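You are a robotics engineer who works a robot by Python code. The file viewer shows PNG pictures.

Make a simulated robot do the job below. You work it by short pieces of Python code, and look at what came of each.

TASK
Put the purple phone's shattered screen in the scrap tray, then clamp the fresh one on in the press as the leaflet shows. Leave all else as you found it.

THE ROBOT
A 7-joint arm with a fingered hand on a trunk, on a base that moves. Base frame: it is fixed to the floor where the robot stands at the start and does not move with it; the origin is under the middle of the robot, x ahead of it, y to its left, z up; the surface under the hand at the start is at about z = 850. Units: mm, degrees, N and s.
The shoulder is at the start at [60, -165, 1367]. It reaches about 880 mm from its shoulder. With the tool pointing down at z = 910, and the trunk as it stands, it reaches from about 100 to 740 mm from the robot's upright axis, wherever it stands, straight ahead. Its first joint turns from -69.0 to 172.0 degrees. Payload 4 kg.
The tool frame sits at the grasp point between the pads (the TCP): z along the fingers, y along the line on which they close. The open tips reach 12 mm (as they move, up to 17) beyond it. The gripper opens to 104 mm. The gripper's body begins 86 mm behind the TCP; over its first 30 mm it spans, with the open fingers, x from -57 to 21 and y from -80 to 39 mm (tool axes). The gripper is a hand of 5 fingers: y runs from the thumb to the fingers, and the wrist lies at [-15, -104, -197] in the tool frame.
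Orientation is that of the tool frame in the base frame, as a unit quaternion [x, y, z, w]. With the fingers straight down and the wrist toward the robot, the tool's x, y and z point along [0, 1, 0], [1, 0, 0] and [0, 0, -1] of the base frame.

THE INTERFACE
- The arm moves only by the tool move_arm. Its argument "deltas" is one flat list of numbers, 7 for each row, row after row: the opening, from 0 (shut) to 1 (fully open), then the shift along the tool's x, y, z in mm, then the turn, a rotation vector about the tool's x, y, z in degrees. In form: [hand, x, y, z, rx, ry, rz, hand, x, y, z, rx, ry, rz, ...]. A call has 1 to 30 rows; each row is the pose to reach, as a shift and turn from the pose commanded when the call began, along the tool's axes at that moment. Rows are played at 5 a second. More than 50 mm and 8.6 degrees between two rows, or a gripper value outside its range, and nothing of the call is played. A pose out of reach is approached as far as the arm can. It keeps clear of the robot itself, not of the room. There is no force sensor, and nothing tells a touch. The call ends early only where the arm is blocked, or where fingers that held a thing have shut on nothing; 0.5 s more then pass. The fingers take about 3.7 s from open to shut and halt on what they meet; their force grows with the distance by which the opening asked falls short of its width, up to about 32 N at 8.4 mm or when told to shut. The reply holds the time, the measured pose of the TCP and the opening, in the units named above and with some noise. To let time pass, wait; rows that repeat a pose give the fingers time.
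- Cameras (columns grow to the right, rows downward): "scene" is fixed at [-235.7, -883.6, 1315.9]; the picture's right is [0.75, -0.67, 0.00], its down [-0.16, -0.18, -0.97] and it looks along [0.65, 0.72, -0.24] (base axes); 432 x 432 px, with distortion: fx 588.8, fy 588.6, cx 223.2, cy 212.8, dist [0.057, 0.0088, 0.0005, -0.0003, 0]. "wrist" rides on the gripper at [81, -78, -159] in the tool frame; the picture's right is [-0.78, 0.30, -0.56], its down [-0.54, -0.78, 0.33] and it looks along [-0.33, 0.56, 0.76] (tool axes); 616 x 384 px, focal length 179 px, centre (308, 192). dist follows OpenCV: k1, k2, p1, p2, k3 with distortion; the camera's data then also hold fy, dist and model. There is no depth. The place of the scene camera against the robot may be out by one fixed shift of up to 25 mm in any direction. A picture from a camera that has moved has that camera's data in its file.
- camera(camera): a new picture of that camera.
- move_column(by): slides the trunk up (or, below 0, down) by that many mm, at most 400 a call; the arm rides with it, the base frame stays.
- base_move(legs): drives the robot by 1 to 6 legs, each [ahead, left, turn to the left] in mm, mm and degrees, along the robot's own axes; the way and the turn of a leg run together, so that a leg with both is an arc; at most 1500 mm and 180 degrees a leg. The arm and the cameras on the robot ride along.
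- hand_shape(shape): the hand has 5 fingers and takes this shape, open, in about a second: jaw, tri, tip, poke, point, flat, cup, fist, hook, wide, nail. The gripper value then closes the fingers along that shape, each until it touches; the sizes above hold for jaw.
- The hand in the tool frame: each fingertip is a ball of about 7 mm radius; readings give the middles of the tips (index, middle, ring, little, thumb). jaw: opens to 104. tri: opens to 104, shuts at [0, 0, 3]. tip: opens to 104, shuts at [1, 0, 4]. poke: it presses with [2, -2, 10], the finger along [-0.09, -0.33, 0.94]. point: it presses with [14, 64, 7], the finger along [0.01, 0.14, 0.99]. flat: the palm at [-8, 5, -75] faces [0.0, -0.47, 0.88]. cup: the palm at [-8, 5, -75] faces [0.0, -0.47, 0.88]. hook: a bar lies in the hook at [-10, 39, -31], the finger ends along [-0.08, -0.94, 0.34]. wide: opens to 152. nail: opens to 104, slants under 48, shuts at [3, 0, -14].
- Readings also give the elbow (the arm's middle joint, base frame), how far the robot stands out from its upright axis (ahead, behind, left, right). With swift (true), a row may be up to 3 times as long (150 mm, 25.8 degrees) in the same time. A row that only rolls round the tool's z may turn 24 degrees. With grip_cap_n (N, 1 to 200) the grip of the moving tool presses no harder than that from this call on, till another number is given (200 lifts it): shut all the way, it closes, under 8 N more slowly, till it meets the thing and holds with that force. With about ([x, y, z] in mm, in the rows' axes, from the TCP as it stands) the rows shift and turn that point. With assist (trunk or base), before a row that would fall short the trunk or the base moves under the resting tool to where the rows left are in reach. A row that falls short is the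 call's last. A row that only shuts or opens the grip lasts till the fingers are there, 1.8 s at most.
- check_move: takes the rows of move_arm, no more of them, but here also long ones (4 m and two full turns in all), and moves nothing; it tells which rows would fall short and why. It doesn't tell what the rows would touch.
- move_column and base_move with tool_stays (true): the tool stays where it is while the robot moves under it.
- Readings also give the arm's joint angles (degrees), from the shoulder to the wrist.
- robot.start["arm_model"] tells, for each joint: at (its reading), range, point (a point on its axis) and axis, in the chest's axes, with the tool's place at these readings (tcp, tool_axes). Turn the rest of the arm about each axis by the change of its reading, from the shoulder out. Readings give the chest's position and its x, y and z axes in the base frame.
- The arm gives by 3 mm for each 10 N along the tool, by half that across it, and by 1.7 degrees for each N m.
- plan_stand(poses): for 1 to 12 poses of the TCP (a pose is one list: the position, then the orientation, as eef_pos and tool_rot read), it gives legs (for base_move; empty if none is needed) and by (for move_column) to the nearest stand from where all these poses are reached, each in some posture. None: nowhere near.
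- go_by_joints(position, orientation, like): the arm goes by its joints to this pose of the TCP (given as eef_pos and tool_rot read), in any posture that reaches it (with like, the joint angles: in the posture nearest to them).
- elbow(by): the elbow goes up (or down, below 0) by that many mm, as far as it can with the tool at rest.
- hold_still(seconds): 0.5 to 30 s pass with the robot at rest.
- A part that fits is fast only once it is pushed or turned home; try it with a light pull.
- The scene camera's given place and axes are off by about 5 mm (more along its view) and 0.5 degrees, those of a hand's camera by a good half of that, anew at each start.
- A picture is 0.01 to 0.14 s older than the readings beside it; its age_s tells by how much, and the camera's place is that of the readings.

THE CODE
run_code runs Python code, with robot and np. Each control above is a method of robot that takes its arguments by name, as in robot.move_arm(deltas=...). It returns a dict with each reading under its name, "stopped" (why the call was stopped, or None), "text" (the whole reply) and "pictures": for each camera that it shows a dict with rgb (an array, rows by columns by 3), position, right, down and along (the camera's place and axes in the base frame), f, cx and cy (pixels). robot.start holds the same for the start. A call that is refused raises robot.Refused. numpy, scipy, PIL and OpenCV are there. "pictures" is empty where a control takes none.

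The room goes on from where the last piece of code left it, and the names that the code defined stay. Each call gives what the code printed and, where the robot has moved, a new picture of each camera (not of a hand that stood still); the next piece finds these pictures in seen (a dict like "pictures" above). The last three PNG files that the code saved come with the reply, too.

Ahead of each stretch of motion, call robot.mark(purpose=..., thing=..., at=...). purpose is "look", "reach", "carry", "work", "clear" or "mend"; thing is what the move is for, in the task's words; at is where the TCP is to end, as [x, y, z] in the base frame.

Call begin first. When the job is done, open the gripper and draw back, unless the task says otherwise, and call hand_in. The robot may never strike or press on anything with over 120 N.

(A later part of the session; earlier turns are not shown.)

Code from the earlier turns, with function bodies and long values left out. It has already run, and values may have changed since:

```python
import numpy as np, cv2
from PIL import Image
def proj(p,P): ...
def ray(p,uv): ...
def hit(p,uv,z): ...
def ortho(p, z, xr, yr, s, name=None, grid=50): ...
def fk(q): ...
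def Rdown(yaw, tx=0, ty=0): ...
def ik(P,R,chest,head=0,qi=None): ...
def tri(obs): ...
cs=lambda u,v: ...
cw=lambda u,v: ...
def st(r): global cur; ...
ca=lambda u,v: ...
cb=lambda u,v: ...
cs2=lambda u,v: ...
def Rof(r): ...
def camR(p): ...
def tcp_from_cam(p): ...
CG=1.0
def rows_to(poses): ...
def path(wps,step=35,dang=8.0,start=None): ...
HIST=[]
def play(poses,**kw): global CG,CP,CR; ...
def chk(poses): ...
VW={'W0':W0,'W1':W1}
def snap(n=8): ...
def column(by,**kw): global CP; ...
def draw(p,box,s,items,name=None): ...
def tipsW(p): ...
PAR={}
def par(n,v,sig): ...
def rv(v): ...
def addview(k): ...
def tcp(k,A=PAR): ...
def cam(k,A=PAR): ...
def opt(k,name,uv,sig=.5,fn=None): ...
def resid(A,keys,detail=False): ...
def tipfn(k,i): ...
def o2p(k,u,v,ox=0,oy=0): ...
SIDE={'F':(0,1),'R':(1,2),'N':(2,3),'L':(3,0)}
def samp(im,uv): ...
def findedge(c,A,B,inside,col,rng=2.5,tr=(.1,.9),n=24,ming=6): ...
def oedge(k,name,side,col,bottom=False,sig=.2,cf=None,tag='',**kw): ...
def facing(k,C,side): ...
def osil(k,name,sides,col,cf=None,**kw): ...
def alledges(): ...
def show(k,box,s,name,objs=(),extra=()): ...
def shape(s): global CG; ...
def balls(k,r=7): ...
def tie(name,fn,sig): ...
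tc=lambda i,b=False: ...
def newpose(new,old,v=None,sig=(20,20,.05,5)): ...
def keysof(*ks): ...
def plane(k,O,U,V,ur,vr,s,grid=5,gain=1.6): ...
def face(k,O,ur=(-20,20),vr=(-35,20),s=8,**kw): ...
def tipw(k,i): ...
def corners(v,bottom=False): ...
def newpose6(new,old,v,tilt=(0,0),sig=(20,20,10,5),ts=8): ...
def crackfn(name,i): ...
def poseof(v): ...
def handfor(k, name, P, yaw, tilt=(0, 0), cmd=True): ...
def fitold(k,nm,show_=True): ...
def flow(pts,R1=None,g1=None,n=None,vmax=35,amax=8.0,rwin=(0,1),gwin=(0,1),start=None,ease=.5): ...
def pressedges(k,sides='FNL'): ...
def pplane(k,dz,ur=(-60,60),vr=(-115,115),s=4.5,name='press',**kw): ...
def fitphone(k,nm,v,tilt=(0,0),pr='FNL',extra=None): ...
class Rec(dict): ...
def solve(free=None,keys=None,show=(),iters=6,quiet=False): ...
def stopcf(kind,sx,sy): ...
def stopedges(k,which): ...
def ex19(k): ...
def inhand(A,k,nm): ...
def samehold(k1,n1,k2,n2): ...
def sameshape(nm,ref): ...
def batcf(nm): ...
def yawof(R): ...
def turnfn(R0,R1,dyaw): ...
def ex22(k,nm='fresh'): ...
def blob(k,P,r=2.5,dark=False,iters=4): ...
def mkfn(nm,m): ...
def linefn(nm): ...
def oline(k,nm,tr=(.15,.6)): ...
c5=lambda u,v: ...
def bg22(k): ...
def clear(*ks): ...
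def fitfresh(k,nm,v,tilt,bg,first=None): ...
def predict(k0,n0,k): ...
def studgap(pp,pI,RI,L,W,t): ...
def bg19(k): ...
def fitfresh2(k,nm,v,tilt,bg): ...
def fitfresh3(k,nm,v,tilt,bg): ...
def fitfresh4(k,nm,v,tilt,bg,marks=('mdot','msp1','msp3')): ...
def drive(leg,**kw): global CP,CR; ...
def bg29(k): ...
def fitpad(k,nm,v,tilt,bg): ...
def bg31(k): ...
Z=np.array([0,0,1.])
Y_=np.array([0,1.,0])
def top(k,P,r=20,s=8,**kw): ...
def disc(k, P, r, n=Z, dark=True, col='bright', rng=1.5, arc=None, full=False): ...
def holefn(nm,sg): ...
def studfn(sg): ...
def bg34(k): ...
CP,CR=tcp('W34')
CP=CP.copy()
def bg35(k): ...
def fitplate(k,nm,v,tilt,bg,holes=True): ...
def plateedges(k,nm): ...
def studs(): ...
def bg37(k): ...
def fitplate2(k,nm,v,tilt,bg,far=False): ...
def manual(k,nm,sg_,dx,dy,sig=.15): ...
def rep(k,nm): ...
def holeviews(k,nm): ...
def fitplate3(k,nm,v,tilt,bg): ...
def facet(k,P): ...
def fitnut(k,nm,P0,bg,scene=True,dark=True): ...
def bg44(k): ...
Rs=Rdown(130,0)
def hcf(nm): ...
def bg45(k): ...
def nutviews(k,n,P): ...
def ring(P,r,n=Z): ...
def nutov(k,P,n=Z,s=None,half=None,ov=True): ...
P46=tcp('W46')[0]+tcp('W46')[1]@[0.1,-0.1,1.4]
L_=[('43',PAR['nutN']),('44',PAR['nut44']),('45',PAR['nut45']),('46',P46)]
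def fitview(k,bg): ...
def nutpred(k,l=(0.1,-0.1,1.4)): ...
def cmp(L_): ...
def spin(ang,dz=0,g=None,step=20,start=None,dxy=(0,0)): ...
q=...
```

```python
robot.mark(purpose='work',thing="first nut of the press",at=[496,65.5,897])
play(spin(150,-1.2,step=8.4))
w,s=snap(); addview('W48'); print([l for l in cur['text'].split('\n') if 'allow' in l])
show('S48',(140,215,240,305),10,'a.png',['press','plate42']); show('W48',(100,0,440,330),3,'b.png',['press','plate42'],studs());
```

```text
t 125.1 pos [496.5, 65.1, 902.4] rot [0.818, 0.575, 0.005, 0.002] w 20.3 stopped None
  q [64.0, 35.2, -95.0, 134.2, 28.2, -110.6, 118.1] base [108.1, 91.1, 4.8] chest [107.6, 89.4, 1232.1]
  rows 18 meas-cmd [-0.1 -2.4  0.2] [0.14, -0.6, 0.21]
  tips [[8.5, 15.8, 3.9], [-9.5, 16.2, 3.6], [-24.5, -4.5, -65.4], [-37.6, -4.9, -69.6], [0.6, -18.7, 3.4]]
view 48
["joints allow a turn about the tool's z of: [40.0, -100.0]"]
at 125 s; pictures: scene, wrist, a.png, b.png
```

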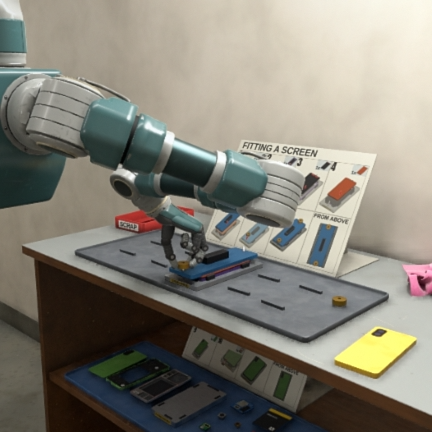

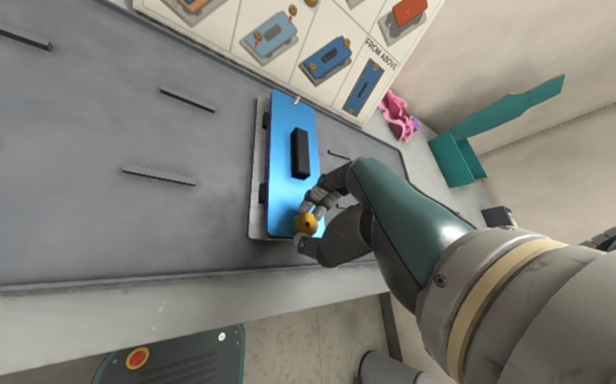

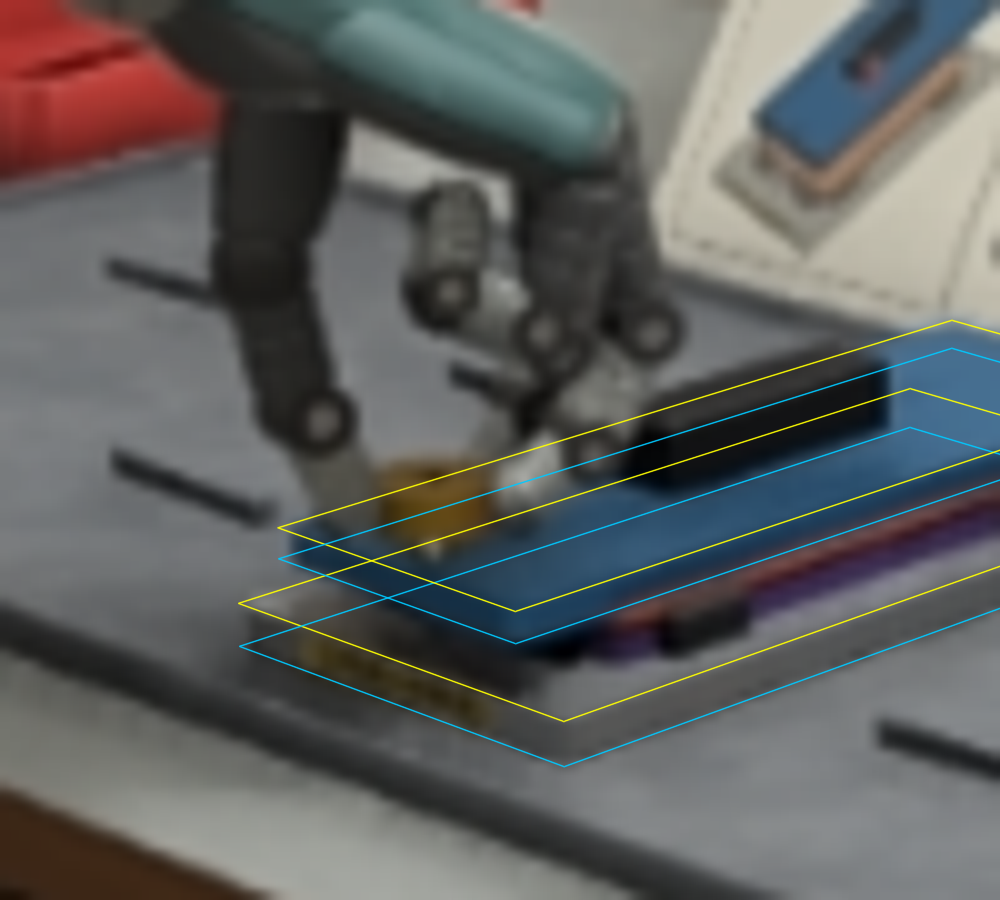

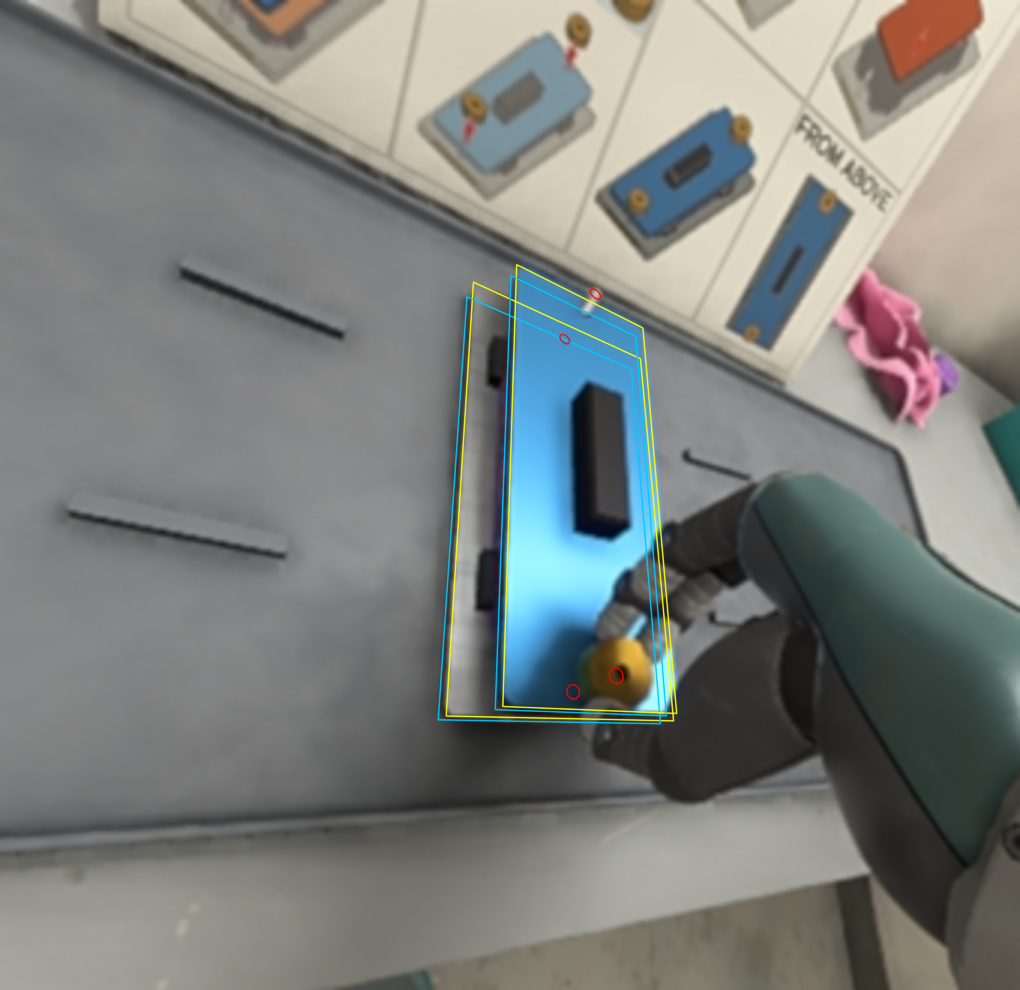

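```python
print(CP, CG, yawof(CR))
print(cur['text'] if isinstance(cur,dict) else cur)
show('S48',(140,215,240,305),10,'a.png')
show('W48',(158,42,458,342),3,'b.png')
```

```text
[496.6  67.5 902.2] 0.0 -20.00000000000001
time: 125.1
eef_pos: [496.5, 65.1, 902.4]
tool_rot: [0.818, 0.575, 0.005, 0.002]
grip_width: 20.3
shape: tri
fingertips: [[8.5, 15.8, 3.9], [-9.5, 16.2, 3.6], [-24.5, -4.5, -65.4], [-37.6, -4.9, -69.6], [0.6, -18.7, 3.4]]
joint angles: [64.0, 35.2, -95.0, 134.2, 28.2, -110.6, 118.1]
elbow: [450.0, -228.3, 1103.3]
joints allow a turn about the tool's z of: [40.0, -100.0]
trunk travel left (down, up): [-728.0, 182.0]
robot x, y, heading: [108.1, 91.1, 4.8]
stands out: [437.0, 240.0, 240.0, 411.0]
chest position: [107.6, 89.4, 1232.1]
chest axes: [[0.9967, 0.0815, -0.002], [-0.0815, 0.9967, 0.0021], [0.0022, -0.0019, 1.0]]
at 125 s; pictures: a.png, b.png
```

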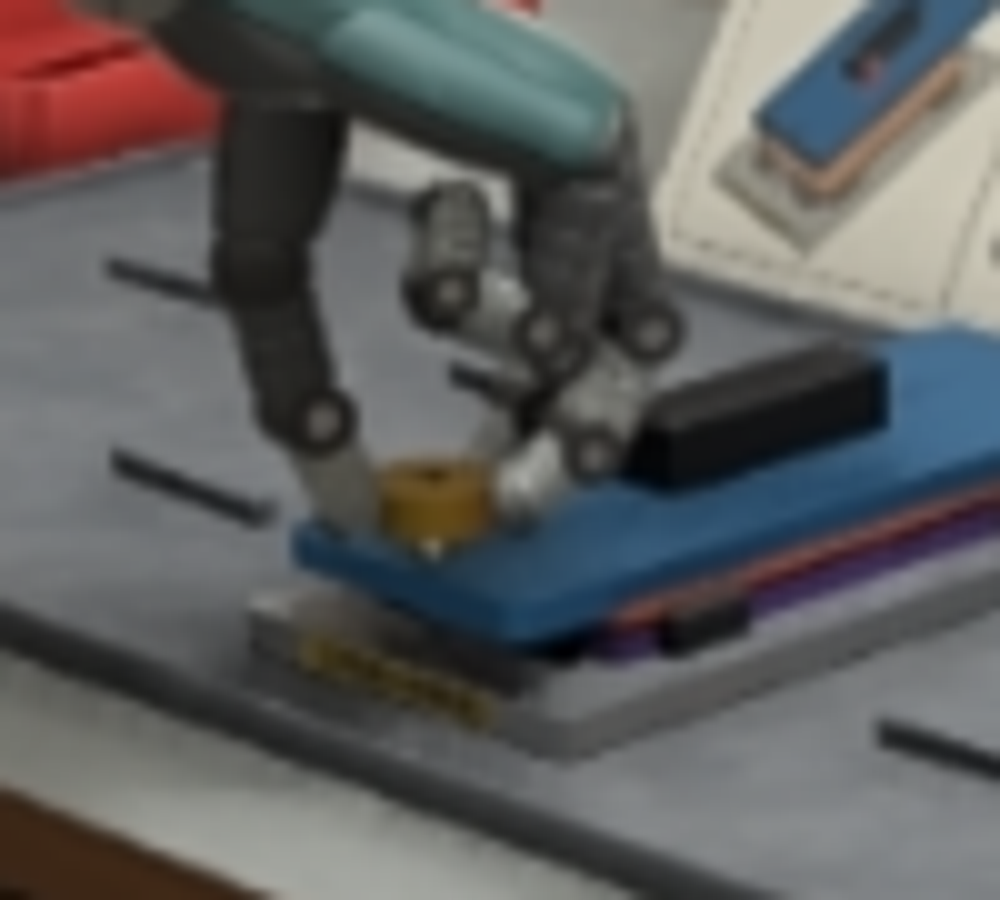

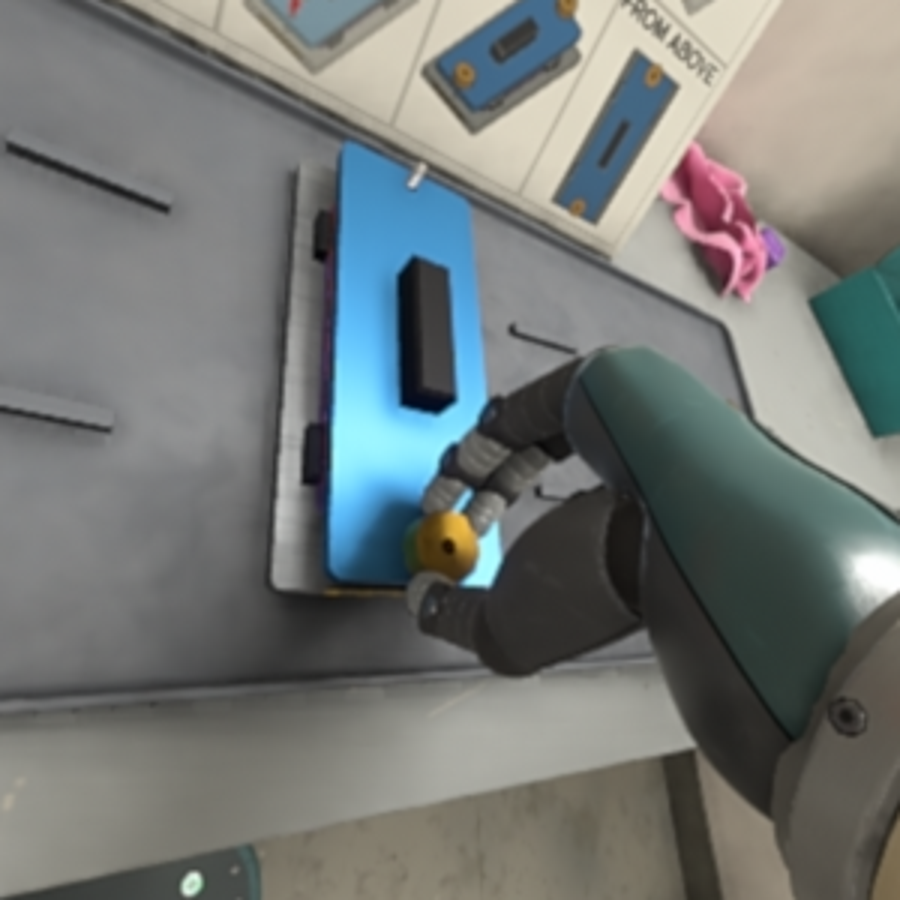

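```python
for k,v in PAR.items():
    if not k.startswith('vW'): print(k,np.round(v,2).tolist())
for h in HIST[-6:]:
    print(h[0].round(2), round(yawof(h[1]),1), h[2]['eef_pos'], h[2]['grip_width'], h[2]['fingertips'])
```

```text
wm [1.85, -1.83, -0.23, -0.35, -0.25, 0.4]
wi [-0.0, -0.53, -0.21, 0.0]
sm [-0.1, -2.5, -11.79, 0.07, -0.04, -0.08]
si [-0.0]
crack1 [633.14, 233.02, 869.61]
crack2 [540.98, 202.09, 869.61]
crack3 [504.79, 179.48, 869.61]
fdot [529.26, 311.35, 862.8]
stipN [495.99, 65.53, 896.53]
stipF [689.1, 80.33, 896.53]
holeN [514.63, -148.14, 868.54]
holeF [708.14, -140.11, 868.55]
nutN [573.51, -235.15, 867.24]
nutF [653.21, -228.97, 867.24]
pcFR [704.41, 29.77, 863.02]
pcNL [480.53, 116.54, 861.82]
pcNR [488.48, 12.03, 862.71]
pcFL [696.22, 133.33, 864.18]
bias [0.33, 0.14]
press [592.53, 72.93, 863.29, 4.38, 215.62, 103.89, 10.0]
old [572.75, 214.86, 869.6, 7.4, 161.44, 74.15, 2.21]
phone [583.89, 206.85, 867.51, 1.46, 162.76, 74.24, 6.19]
fresh [602.06, 324.98, 862.72, 10.73, 161.47, 73.94, 2.14]
pad [603.57, -42.32, 864.64, 7.4, 160.27, 74.59, 2.83]
plate [611.37, -144.11, 868.54, 2.38, 214.2, 76.21, 7.12]
tray [768.02, 539.33, 882.75, 4.67, 215.73, 118.79, 32.09]
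old5 [573.44, 210.43, 869.41, 7.64, 161.35, 73.98, 2.89]
old6 [573.25, 206.01, 869.41, 6.54, 161.35, 73.98, 2.89]
phone6 [584.95, 207.45, 866.54, 1.69, 162.01, 75.03, 6.14]
old7 [573.01, 206.76, 869.41, 4.79, 161.35, 73.97, 2.89]
old9 [573.3, 210.45, 875.02, 4.07, 161.35, 73.98, 2.89, -5.24, -0.6]
old10 [557.0, 214.5, 869.41, -1.0, 161.35, 73.98, 2.89]
old13 [516.0, 211.0, 873.5, 0.0, 161.35, 73.98, 2.89, 7.0, 0.0]
phone17 [586.25, 204.66, 867.56, 4.04, 162.75, 74.28, 6.18]
phone18 [586.84, 206.09, 879.75, 4.28, 162.76, 74.24, 6.2, 0.73, -0.36]
stops [37.99, 81.41, 5.86, 9.42, 56.0, 24.0, 21.5, 16.0]
phone19 [591.92, 72.55, 885.42, 4.8, 162.77, 74.24, 6.19, 0.15, 0.92]
phone20 [592.98, 72.97, 874.0, 4.27, 162.77, 74.23, 6.18, -1.29, -1.49]
phone21 [593.25, 72.82, 870.67, 4.45, 162.76, 74.24, 6.19, 0.6, -0.07]
bat [-0.12, -0.21, -0.45, 116.46, 53.85]
riser [536.0, 206.0, 858.63, 1.5, 6.0, 60.0, 5.44]
mdot [62.02, -24.35]
msp1 [-15.47, 0.23]
msp2 [-23.16, -30.43]
mcam [-73.68, 0.1]
mline [-19.5]
fresh24 [601.87, 323.17, 872.67, 10.43, 161.44, 74.01, 2.27, -0.26, -5.43]
msp3 [18.86, 28.71]
fresh25 [602.42, 323.89, 886.82, 10.54, 161.44, 74.01, 2.26, -0.26, -5.56]
fresh26 [592.25, 72.99, 888.08, -175.73, 161.44, 74.0, 2.26, 0.28, 0.98]
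fresh27 [592.68, 73.2, 874.72, -175.3, 161.44, 74.01, 2.26, -0.17, -0.03]
fresh28 [593.09, 72.42, 873.04, 184.32, 161.44, 74.0, 2.26, 0.36, 0.02]
pad30 [603.51, -43.78, 881.84, 7.07, 160.31, 74.41, 3.13, -0.46, 1.58]
pad31 [592.43, 71.91, 889.31, 4.23, 160.32, 74.41, 3.12, 1.69, -0.99]
pad33 [593.03, 73.2, 876.51, 4.32, 160.31, 74.42, 3.13, -0.01, 0.08]
hs [96.85, 896.53]
plate36 [612.11, -145.93, 888.53, 1.89, 214.14, 76.03, 7.44, 0.37, -0.09]
plate37 [592.45, 73.72, 908.58, 5.98, 214.14, 76.02, 7.43, -0.78, 0.26]
plate38 [592.48, 72.92, 906.76, 4.86, 214.14, 76.01, 7.44, -0.38, -0.15]
plate39 [593.29, 72.63, 900.47, 3.99, 214.14, 76.02, 7.43, -0.22, -1.33]
plate40 [592.47, 73.08, 897.65, 3.95, 214.14, 76.02, 7.44, -0.13, -0.33]
plate41 [592.06, 73.87, 883.98, 3.88, 214.14, 76.01, 7.43, -0.45, -0.25]
plate42 [592.15, 72.83, 883.97, 3.99, 214.21, 76.2, 7.11, 0.0, -0.09]
nut44 [573.48, -233.43, 890.59]
handle [69.37, 19.6, 16.45]
nut45 [496.03, 65.61, 909.82]
nut46 [494.41, 64.73, 905.36]
[ 574.1 -232.7  869.7] 109.7 [572.3, -234.5, 869.3] 21.1 [[8.5, 15.8, 3.9], [-9.5, 16.2, 3.6], [-25.5, -6.9, -62.9], [-36.6, -7.8, -67.7], [0.5, -18.9, 1.1]]
[ 574.1 -232.7  891.7] 109.7 [573.7, -233.0, 891.4] 20.6 [[8.5, 15.8, 3.9], [-9.5, 16.2, 3.6], [-25.1, -3.8, -66.1], [-37.6, -5.8, -69.9], [0.6, -18.7, 3.4]]
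[496.5  67.2 911.2] 130.0 [496.0, 66.7, 911.6] 20.6 [[8.5, 15.8, 3.9], [-9.5, 16.2, 3.6], [-25.1, -3.8, -66.1], [-37.6, -5.8, -69.9], [0.6, -18.7, 3.4]]
[496.5  67.2 905.6] 130.0 [496.9, 65.8, 905.9] 20.2 [[8.5, 15.8, 3.9], [-9.5, 16.2, 3.6], [-25.1, -3.8, -66.1], [-37.6, -5.8, -69.9], [0.6, -18.7, 3.4]]
[496.6  67.5 903.4] 130.0 [496.3, 65.8, 903.9] 20.1 [[8.5, 15.8, 3.9], [-9.5, 16.2, 3.6], [-25.1, -3.8, -66.1], [-37.6, -5.8, -69.9], [0.6, -18.7, 3.4]]
[496.6  67.5 902.2] -20.0 [496.5, 65.1, 902.4] 20.3 [[8.5, 15.8, 3.9], [-9.5, 16.2, 3.6], [-24.5, -4.5, -65.4], [-37.6, -4.9, -69.6], [0.6, -18.7, 3.4]]
at 125 s; pictures: none, as the robot has not moved
```

```python
def bg48(k):
    osil(k,'handle','FRNL','dark',cf=hcf('plate42'),rng=1.8,tr=(.2,.8),n=12)
    oedge(k,'plate42','N','blue',sig=.35,tr=(.55,.9)); osil(k,'plate42','R','blue',sig=.3,tr=(.1,.45)); osil(k,'plate42','F','blue',sig=.3,tr=(.12,.35))
print(SIDE); print(corners(PAR['plate42']).round(1))
fitview('W48',bg48)
show('W48',(238,72,358,252),6,'c.png',objs=['plate42','press'])
fitnut('W48','nut48',nutpred('W48'),bg48)
print(PAR['nut48'])
cmp([('45',PAR['nut45']),('46',PAR['nut46']),('47',nutpred('W47')),('48',PAR['nut48'])])
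```

```text
{'F': (0, 1), 'R': (1, 2), 'N': (2, 3), 'L': (3, 0)}
[[696.3 118.3 884.1]
 [701.6  42.3 884.1]
 [488.   27.4 883.8]
 [482.7 103.4 883.8]]
rms 1.34 n 14 bad [(('W48', 'plate42N'), [-3.7, -1.8])]
vW48 [0.07, -0.26, -0.58, -0.01, 0.06, -0.03] +- [0.22, 0.22, 0.29, 0.08, 0.07, 0.07]
tcp [496.92, 65.64, 901.91] act-cmd [0.3, -1.86, -0.27]
rms 1.23 n 18 bad [(('W48', 'plate42N'), [-3.4, -1.6])]
vW48 [0.18, -0.31, -0.61, -0.01, 0.08, -0.02] +- [0.22, 0.22, 0.29, 0.08, 0.07, 0.07]
nut48 [496.2, 65.98, 901.68] +- [0.23, 0.3, 0.38]
act-cmd [ 0.4 -1.9 -0.3] in hand [0.09, -0.91, 0.2]
[496.2  66.  901.7]
at 125 s; pictures: c.png, a.png, b.png
```

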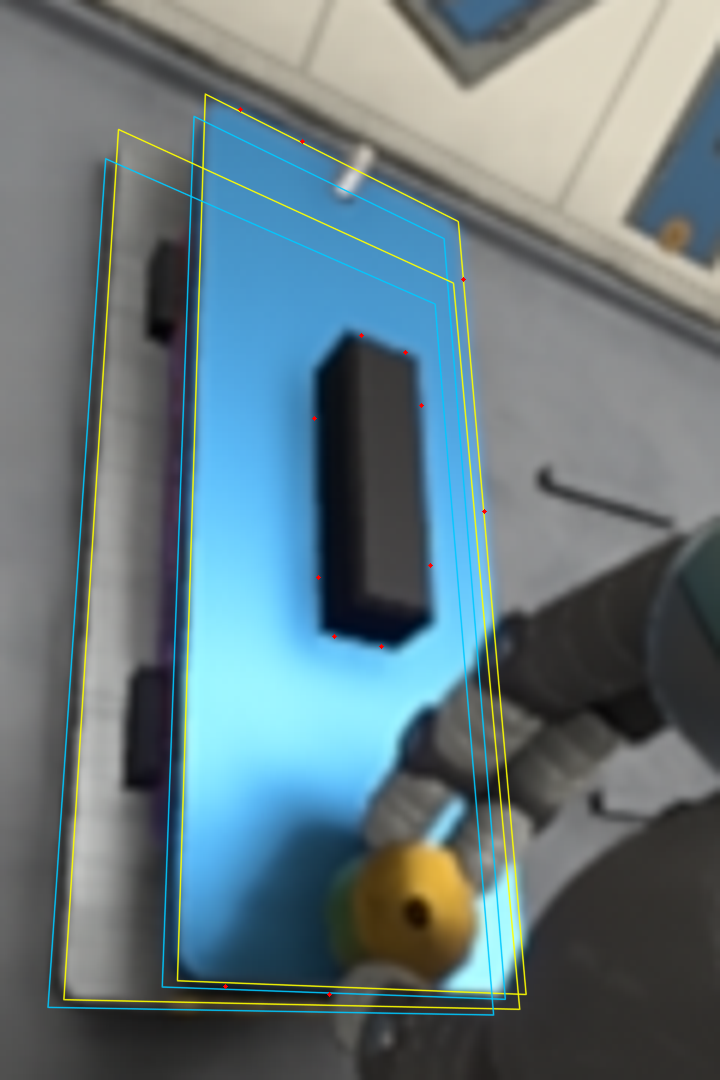

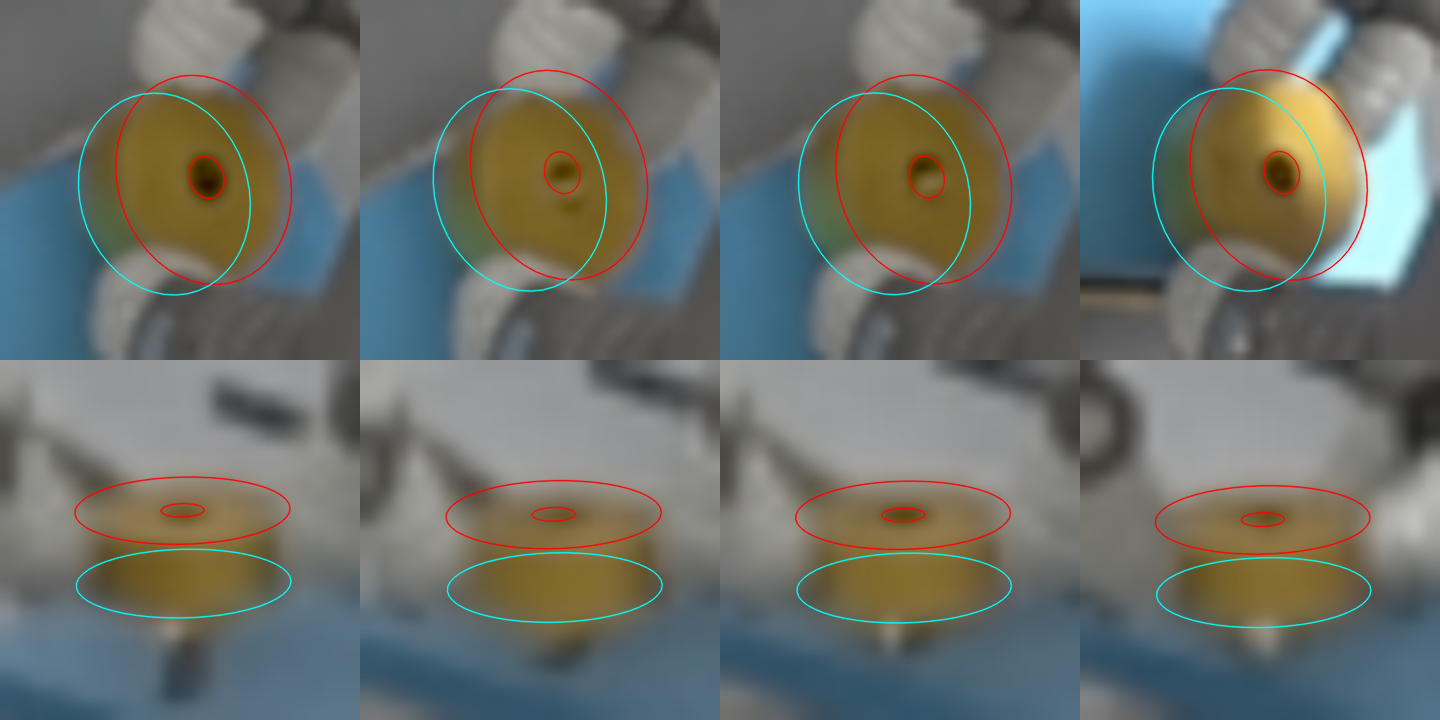

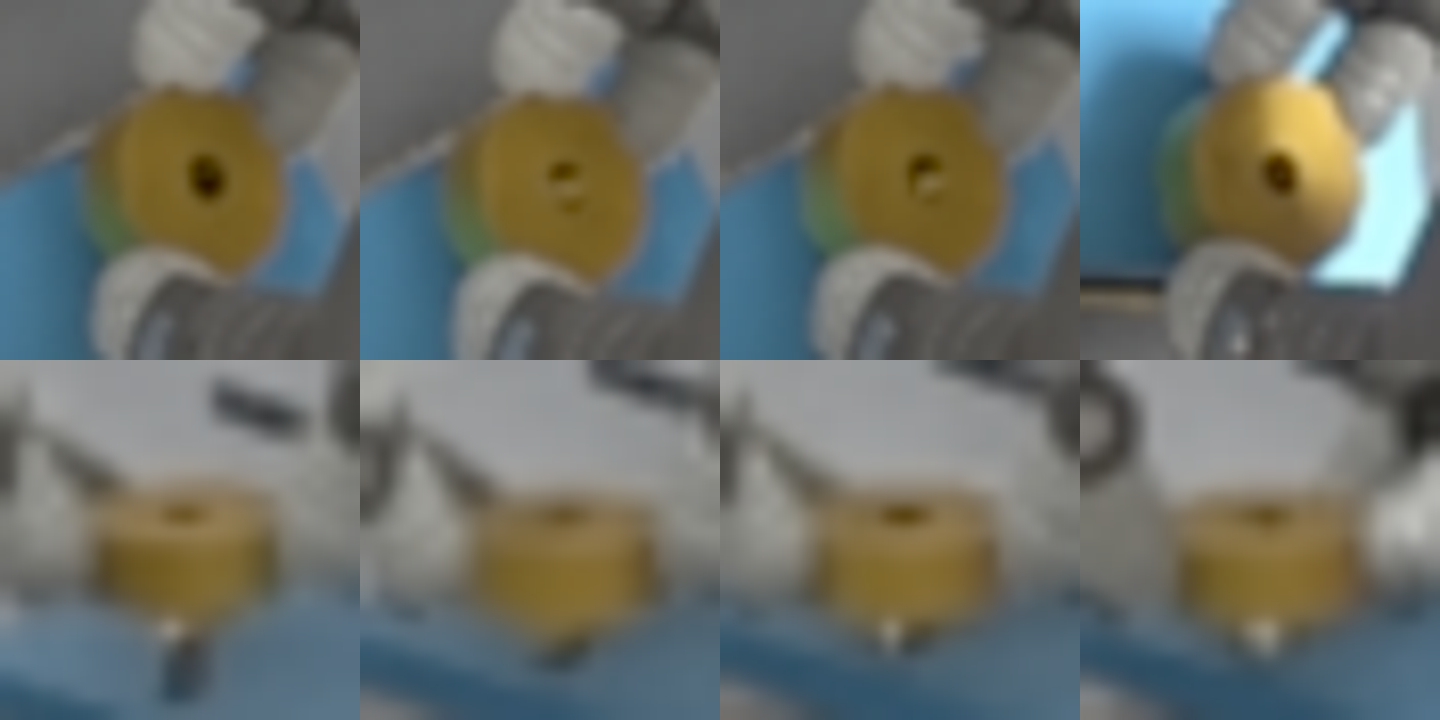

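```python
ims=[face('S48',PAR['nutF']-[0,0,6],ur=(-25,25),vr=(-20,20),s=10,grid=2,gain=1.5),face('S48',PAR['nutN']-[0,0,6],ur=(-25,25),vr=(-20,20),s=10,grid=2,gain=1.5),face('S48',PAR['nut48']-[0,0,6],ur=(-25,25),vr=(-20,20),s=10,grid=2,gain=1.5)]
ims2=[face('S44',PAR['nut44']-[0,0,6],ur=(-25,25),vr=(-20,20),s=10,grid=2,gain=1.5),face('S45',PAR['nut45']-[0,0,6],ur=(-25,25),vr=(-20,20),s=10,grid=2,gain=1.5),face('S47',PAR['nut48']-[0,0,6],ur=(-25,25),vr=(-20,20),s=10,grid=2,gain=1.5)]
Image.fromarray(np.vstack([np.hstack(ims),np.hstack(ims2)])).save('a.png')
Image.fromarray(cam('S48')['rgb'].astype(np.uint8)).resize((1296,1296),Image.BICUBIC).save('b.png')
```

```text
at 125 s; pictures: a.png, b.png
```

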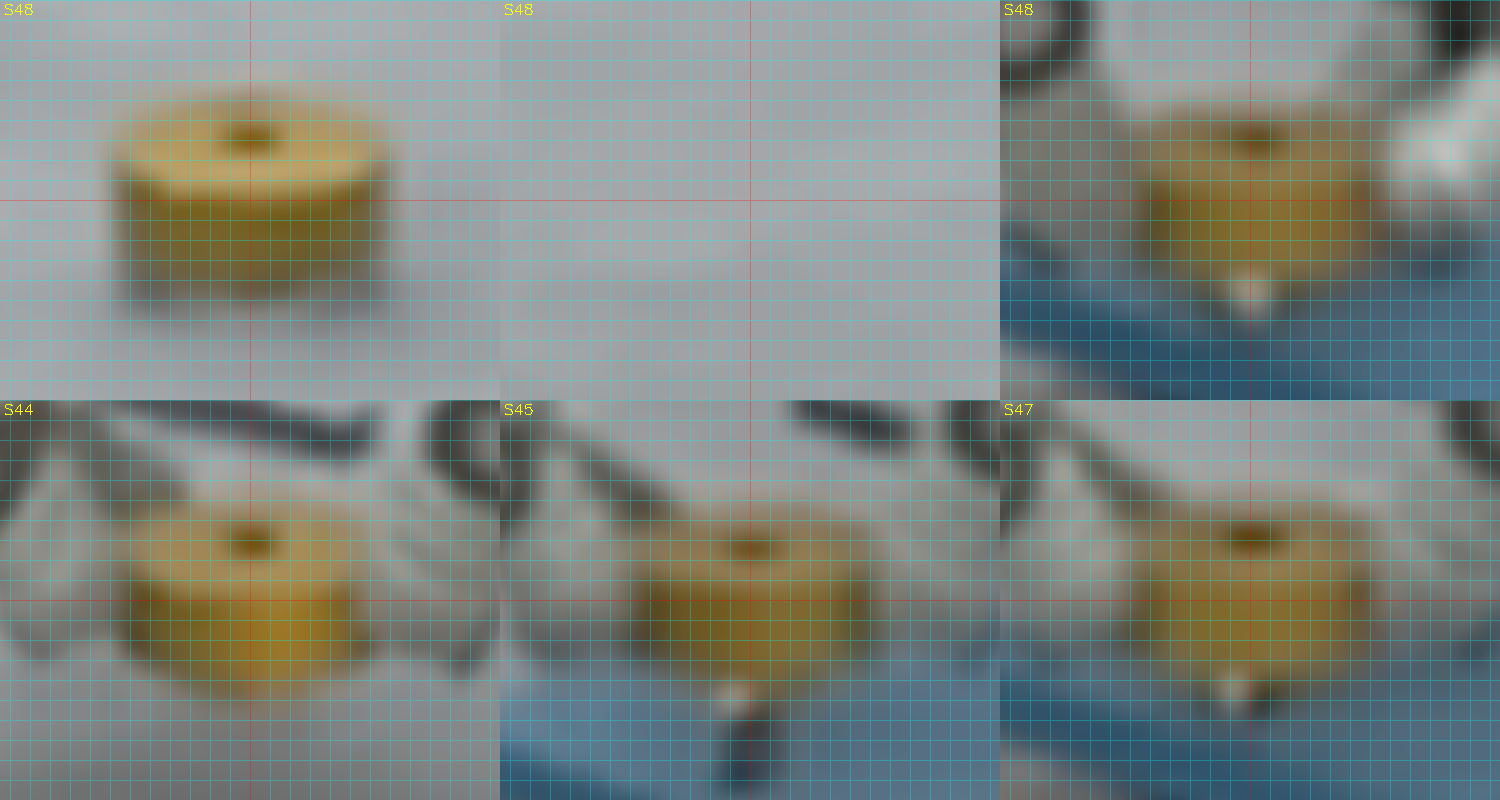

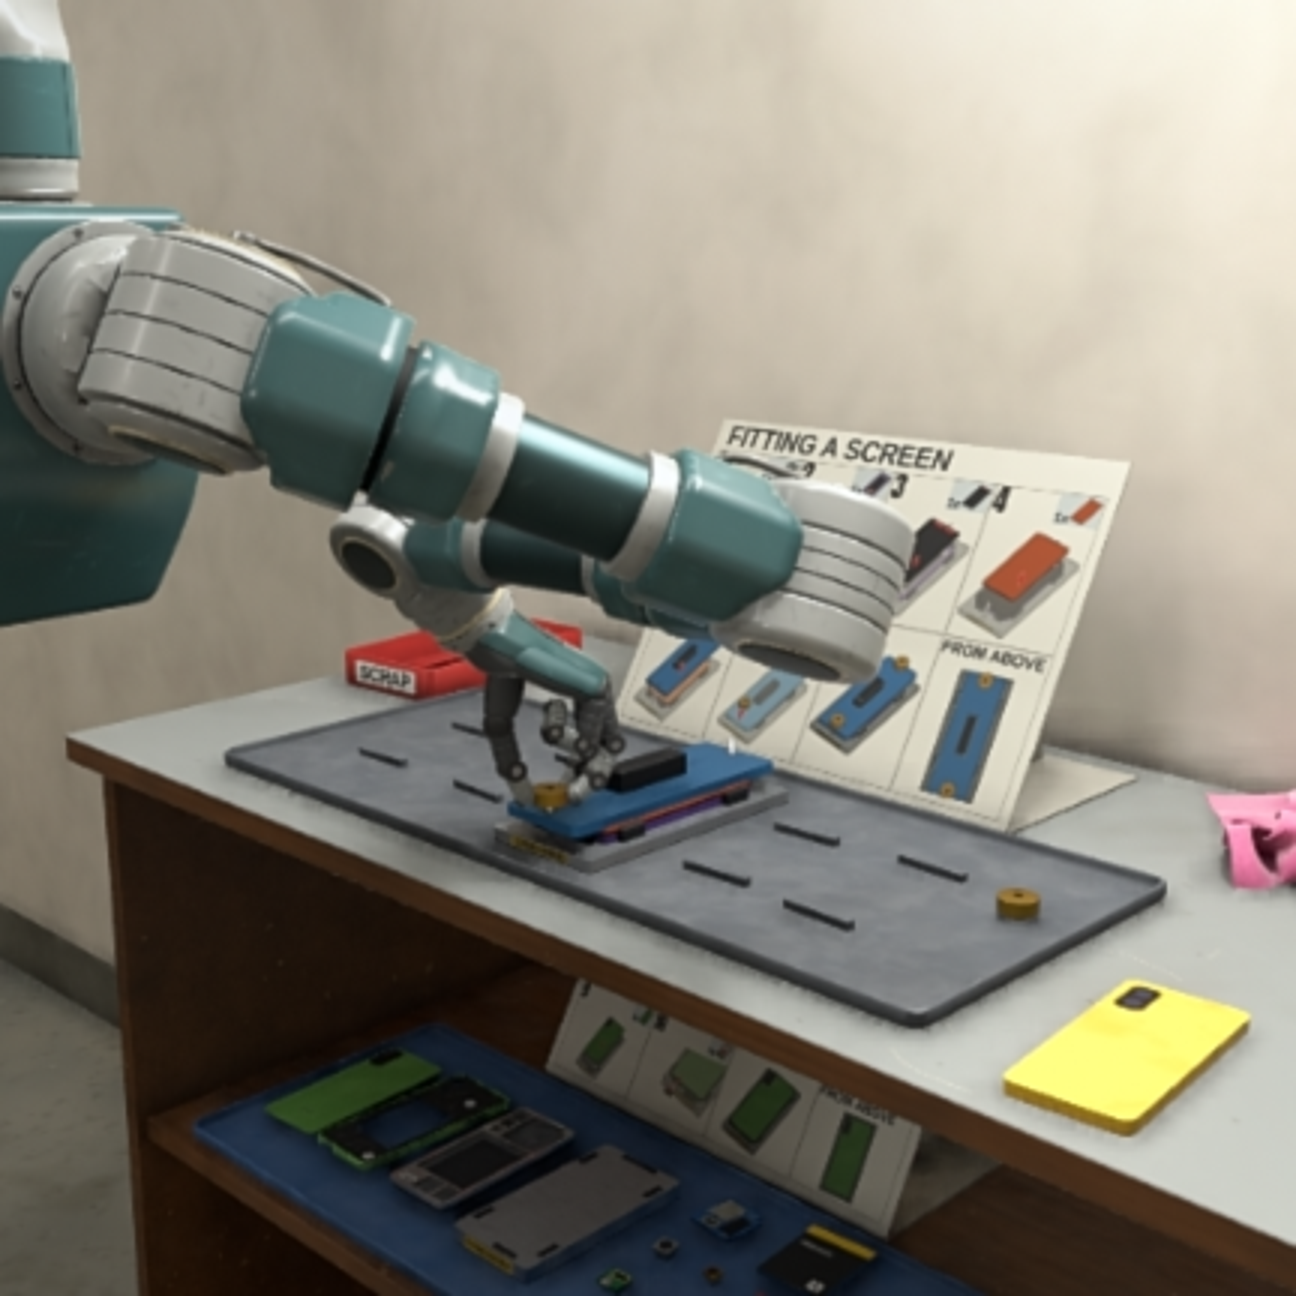

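```python
show('S48',(232,205,345,275),12,'a.png')
show('W48',(200,0,440,130),6,'b.png')
ims=[np.array(Image.fromarray(VW[k]['rgb'].astype(np.uint8))) for k in ['W29','W33','W34','W35','W41','W42','W43','W44'] if k in VW]
Image.fromarray(np.vstack([np.hstack(ims[i:i+2]) for i in range(0,8,2)])).save('c.png')
```

```text
at 125 s; pictures: a.png, b.png, c.png
```

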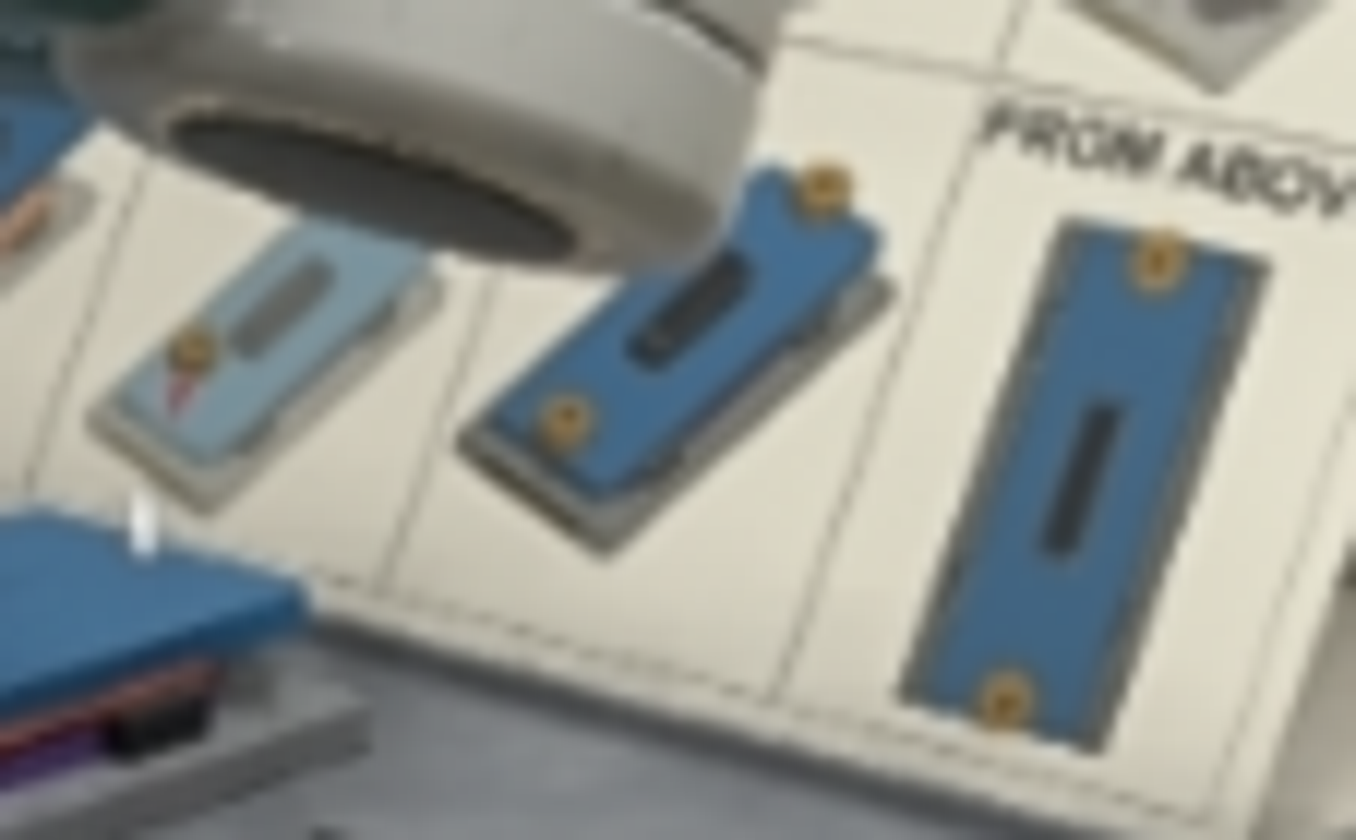

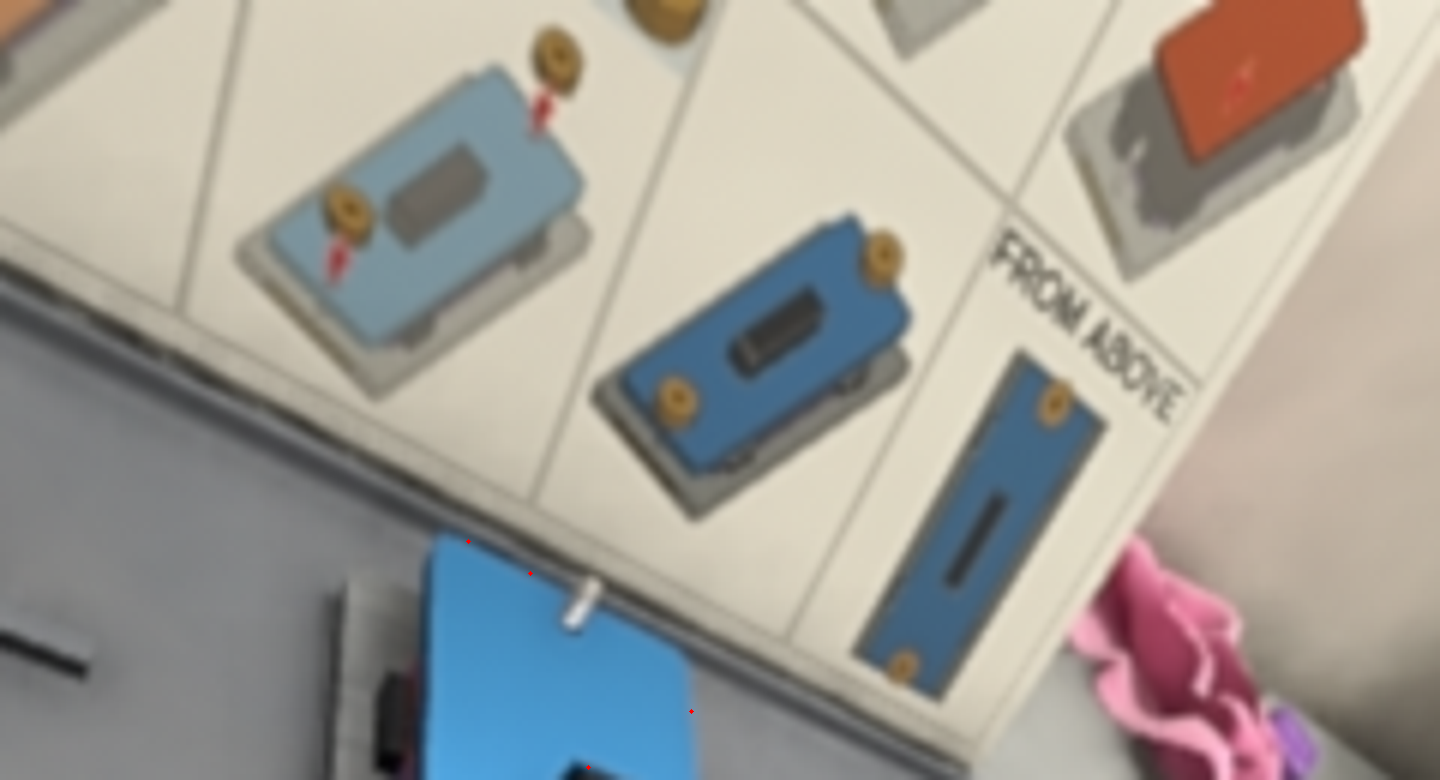

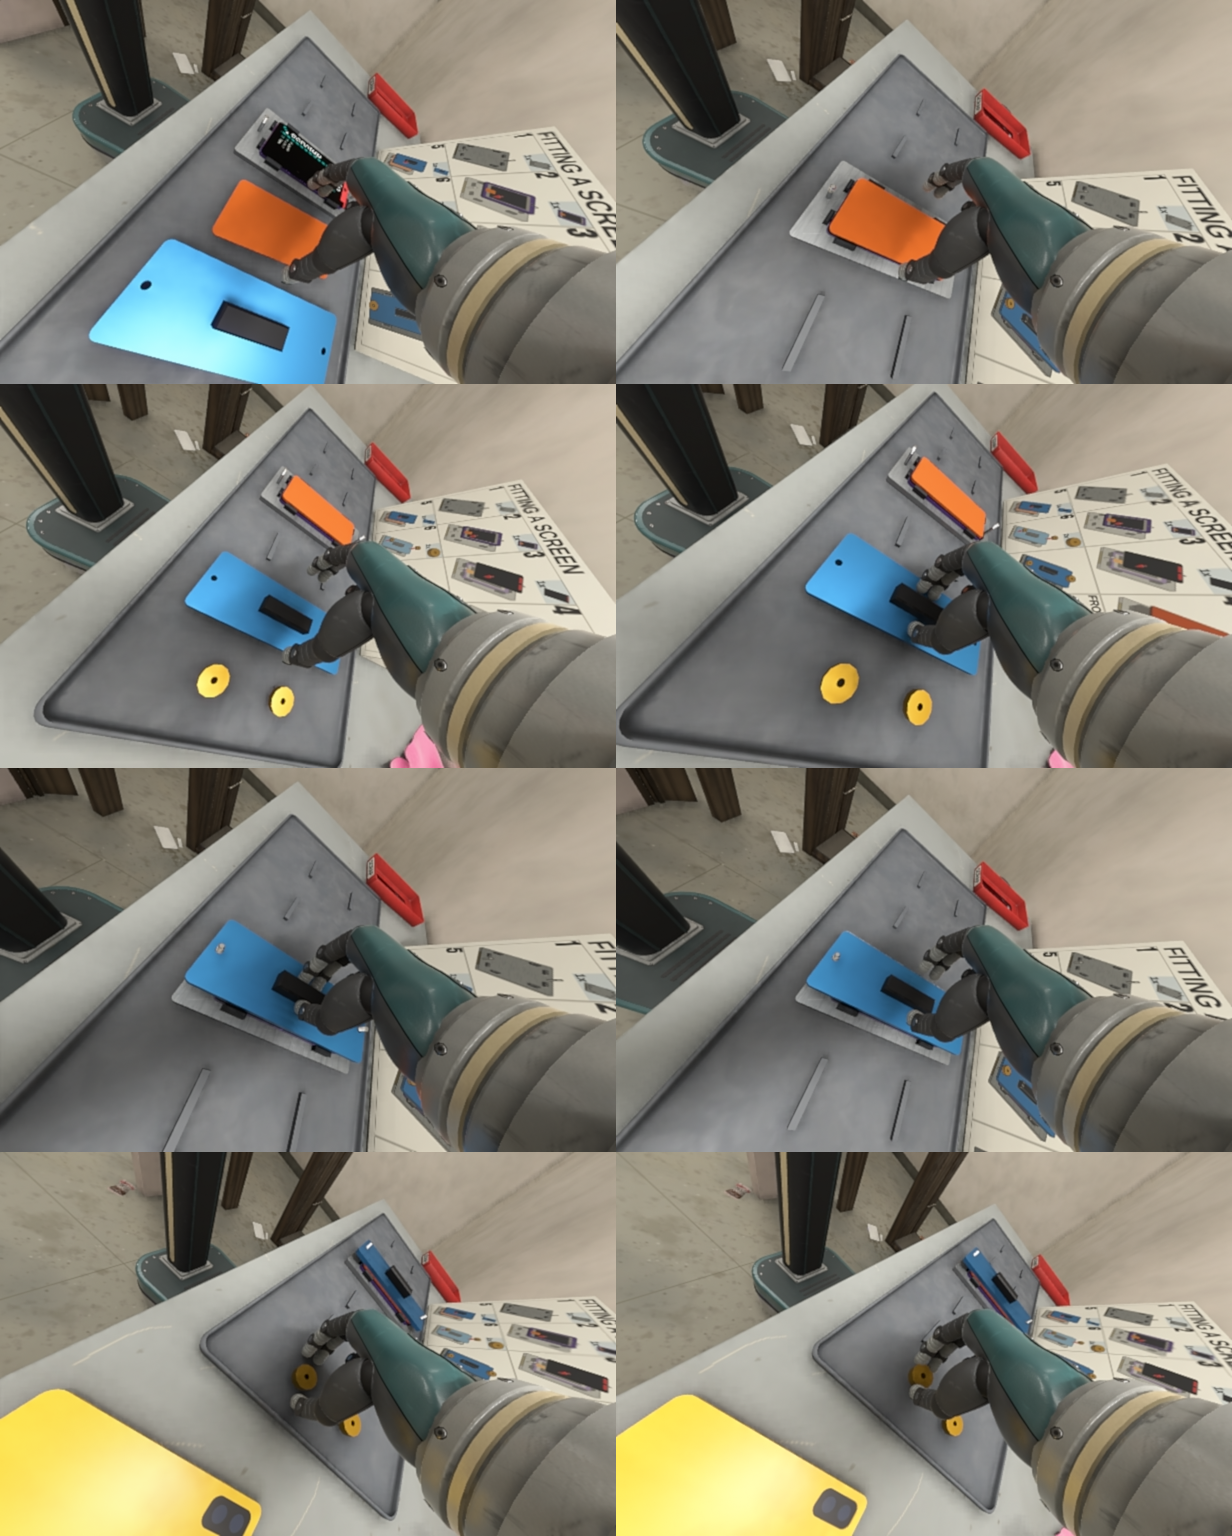

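```python
ims=[]
for k in ['W44','W45','W46','W47','W48']:
    im=cam(k)['rgb'][200:248,284:332].astype(float); im=255*(im/255)**(1/1.5)
    I=Image.fromarray(im.astype(np.uint8)).resize((480,480),Image.BICUBIC)
    from PIL import ImageDraw
    d=ImageDraw.Draw(I)
    for t in range(0,480,40): d.line([(t,0),(t,479)],fill=(0,255,255),width=1); d.line([(0,t),(479,t)],fill=(0,255,255),width=1)
    d.text((2,2),k,fill=(255,0,0)); ims.append(np.array(I))
    print(k, blob(k,nutpred(k),3.5,True), proj(cam(k),nutpred(k)[None]))
ims.append(ims[0]*0)
Image.fromarray(np.vstack([np.hstack(ims[:3]),np.hstack(ims[3:])])).save('a.png')
P,R=tcp('W48')
for d in np.eye(3): print(d, (proj(cam('W48'),(P+R@d)[None])-proj(cam('W48'),P[None])).round(2).tolist())
ims=[]
for k in ['S45','S46','S47','S48']:
    im=cam(k)['rgb'][252:278,170:196].astype(float); im=255*(im/255)**(1/1.5)
    I=Image.fromarray(im.astype(np.uint8)).resize((364,364),Image.NEAREST); ims.append(np.array(I))
    print(k, blob(k,nutpred('W'+k[1:]),1.6,True,3).round(2).tolist(), proj(cam(k),nutpred('W'+k[1:])[None]).round(2).tolist())
Image.fromarray(np.hstack(ims)).save('b.png')
```

```text
W44 [306.8 223.3] [[306.8 223.1]]
W45 [306.8 223.5] [[306.8 223.1]]
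W46 [306.4 221.4] [[306.8 223.1]]
W47 [306.3 221.8] [[306.8 223.1]]
W48 [306.8 224.1] [[306.8 223.1]]
[1. 0. 0.] [[-0.72, -0.43]]
[0. 1. 0.] [[0.27, -0.81]]
[0. 0. 1.] [[-0.5, 0.18]]
S45 [182.72, 258.91] [[182.63, 258.68]]
S46 [182.92, 261.08] [[182.84, 261.16]]
S47 [182.72, 261.99] [[182.69, 261.97]]
S48 [182.94, 262.09] [[183.04, 262.74]]
at 125 s; pictures: a.png, b.png
```

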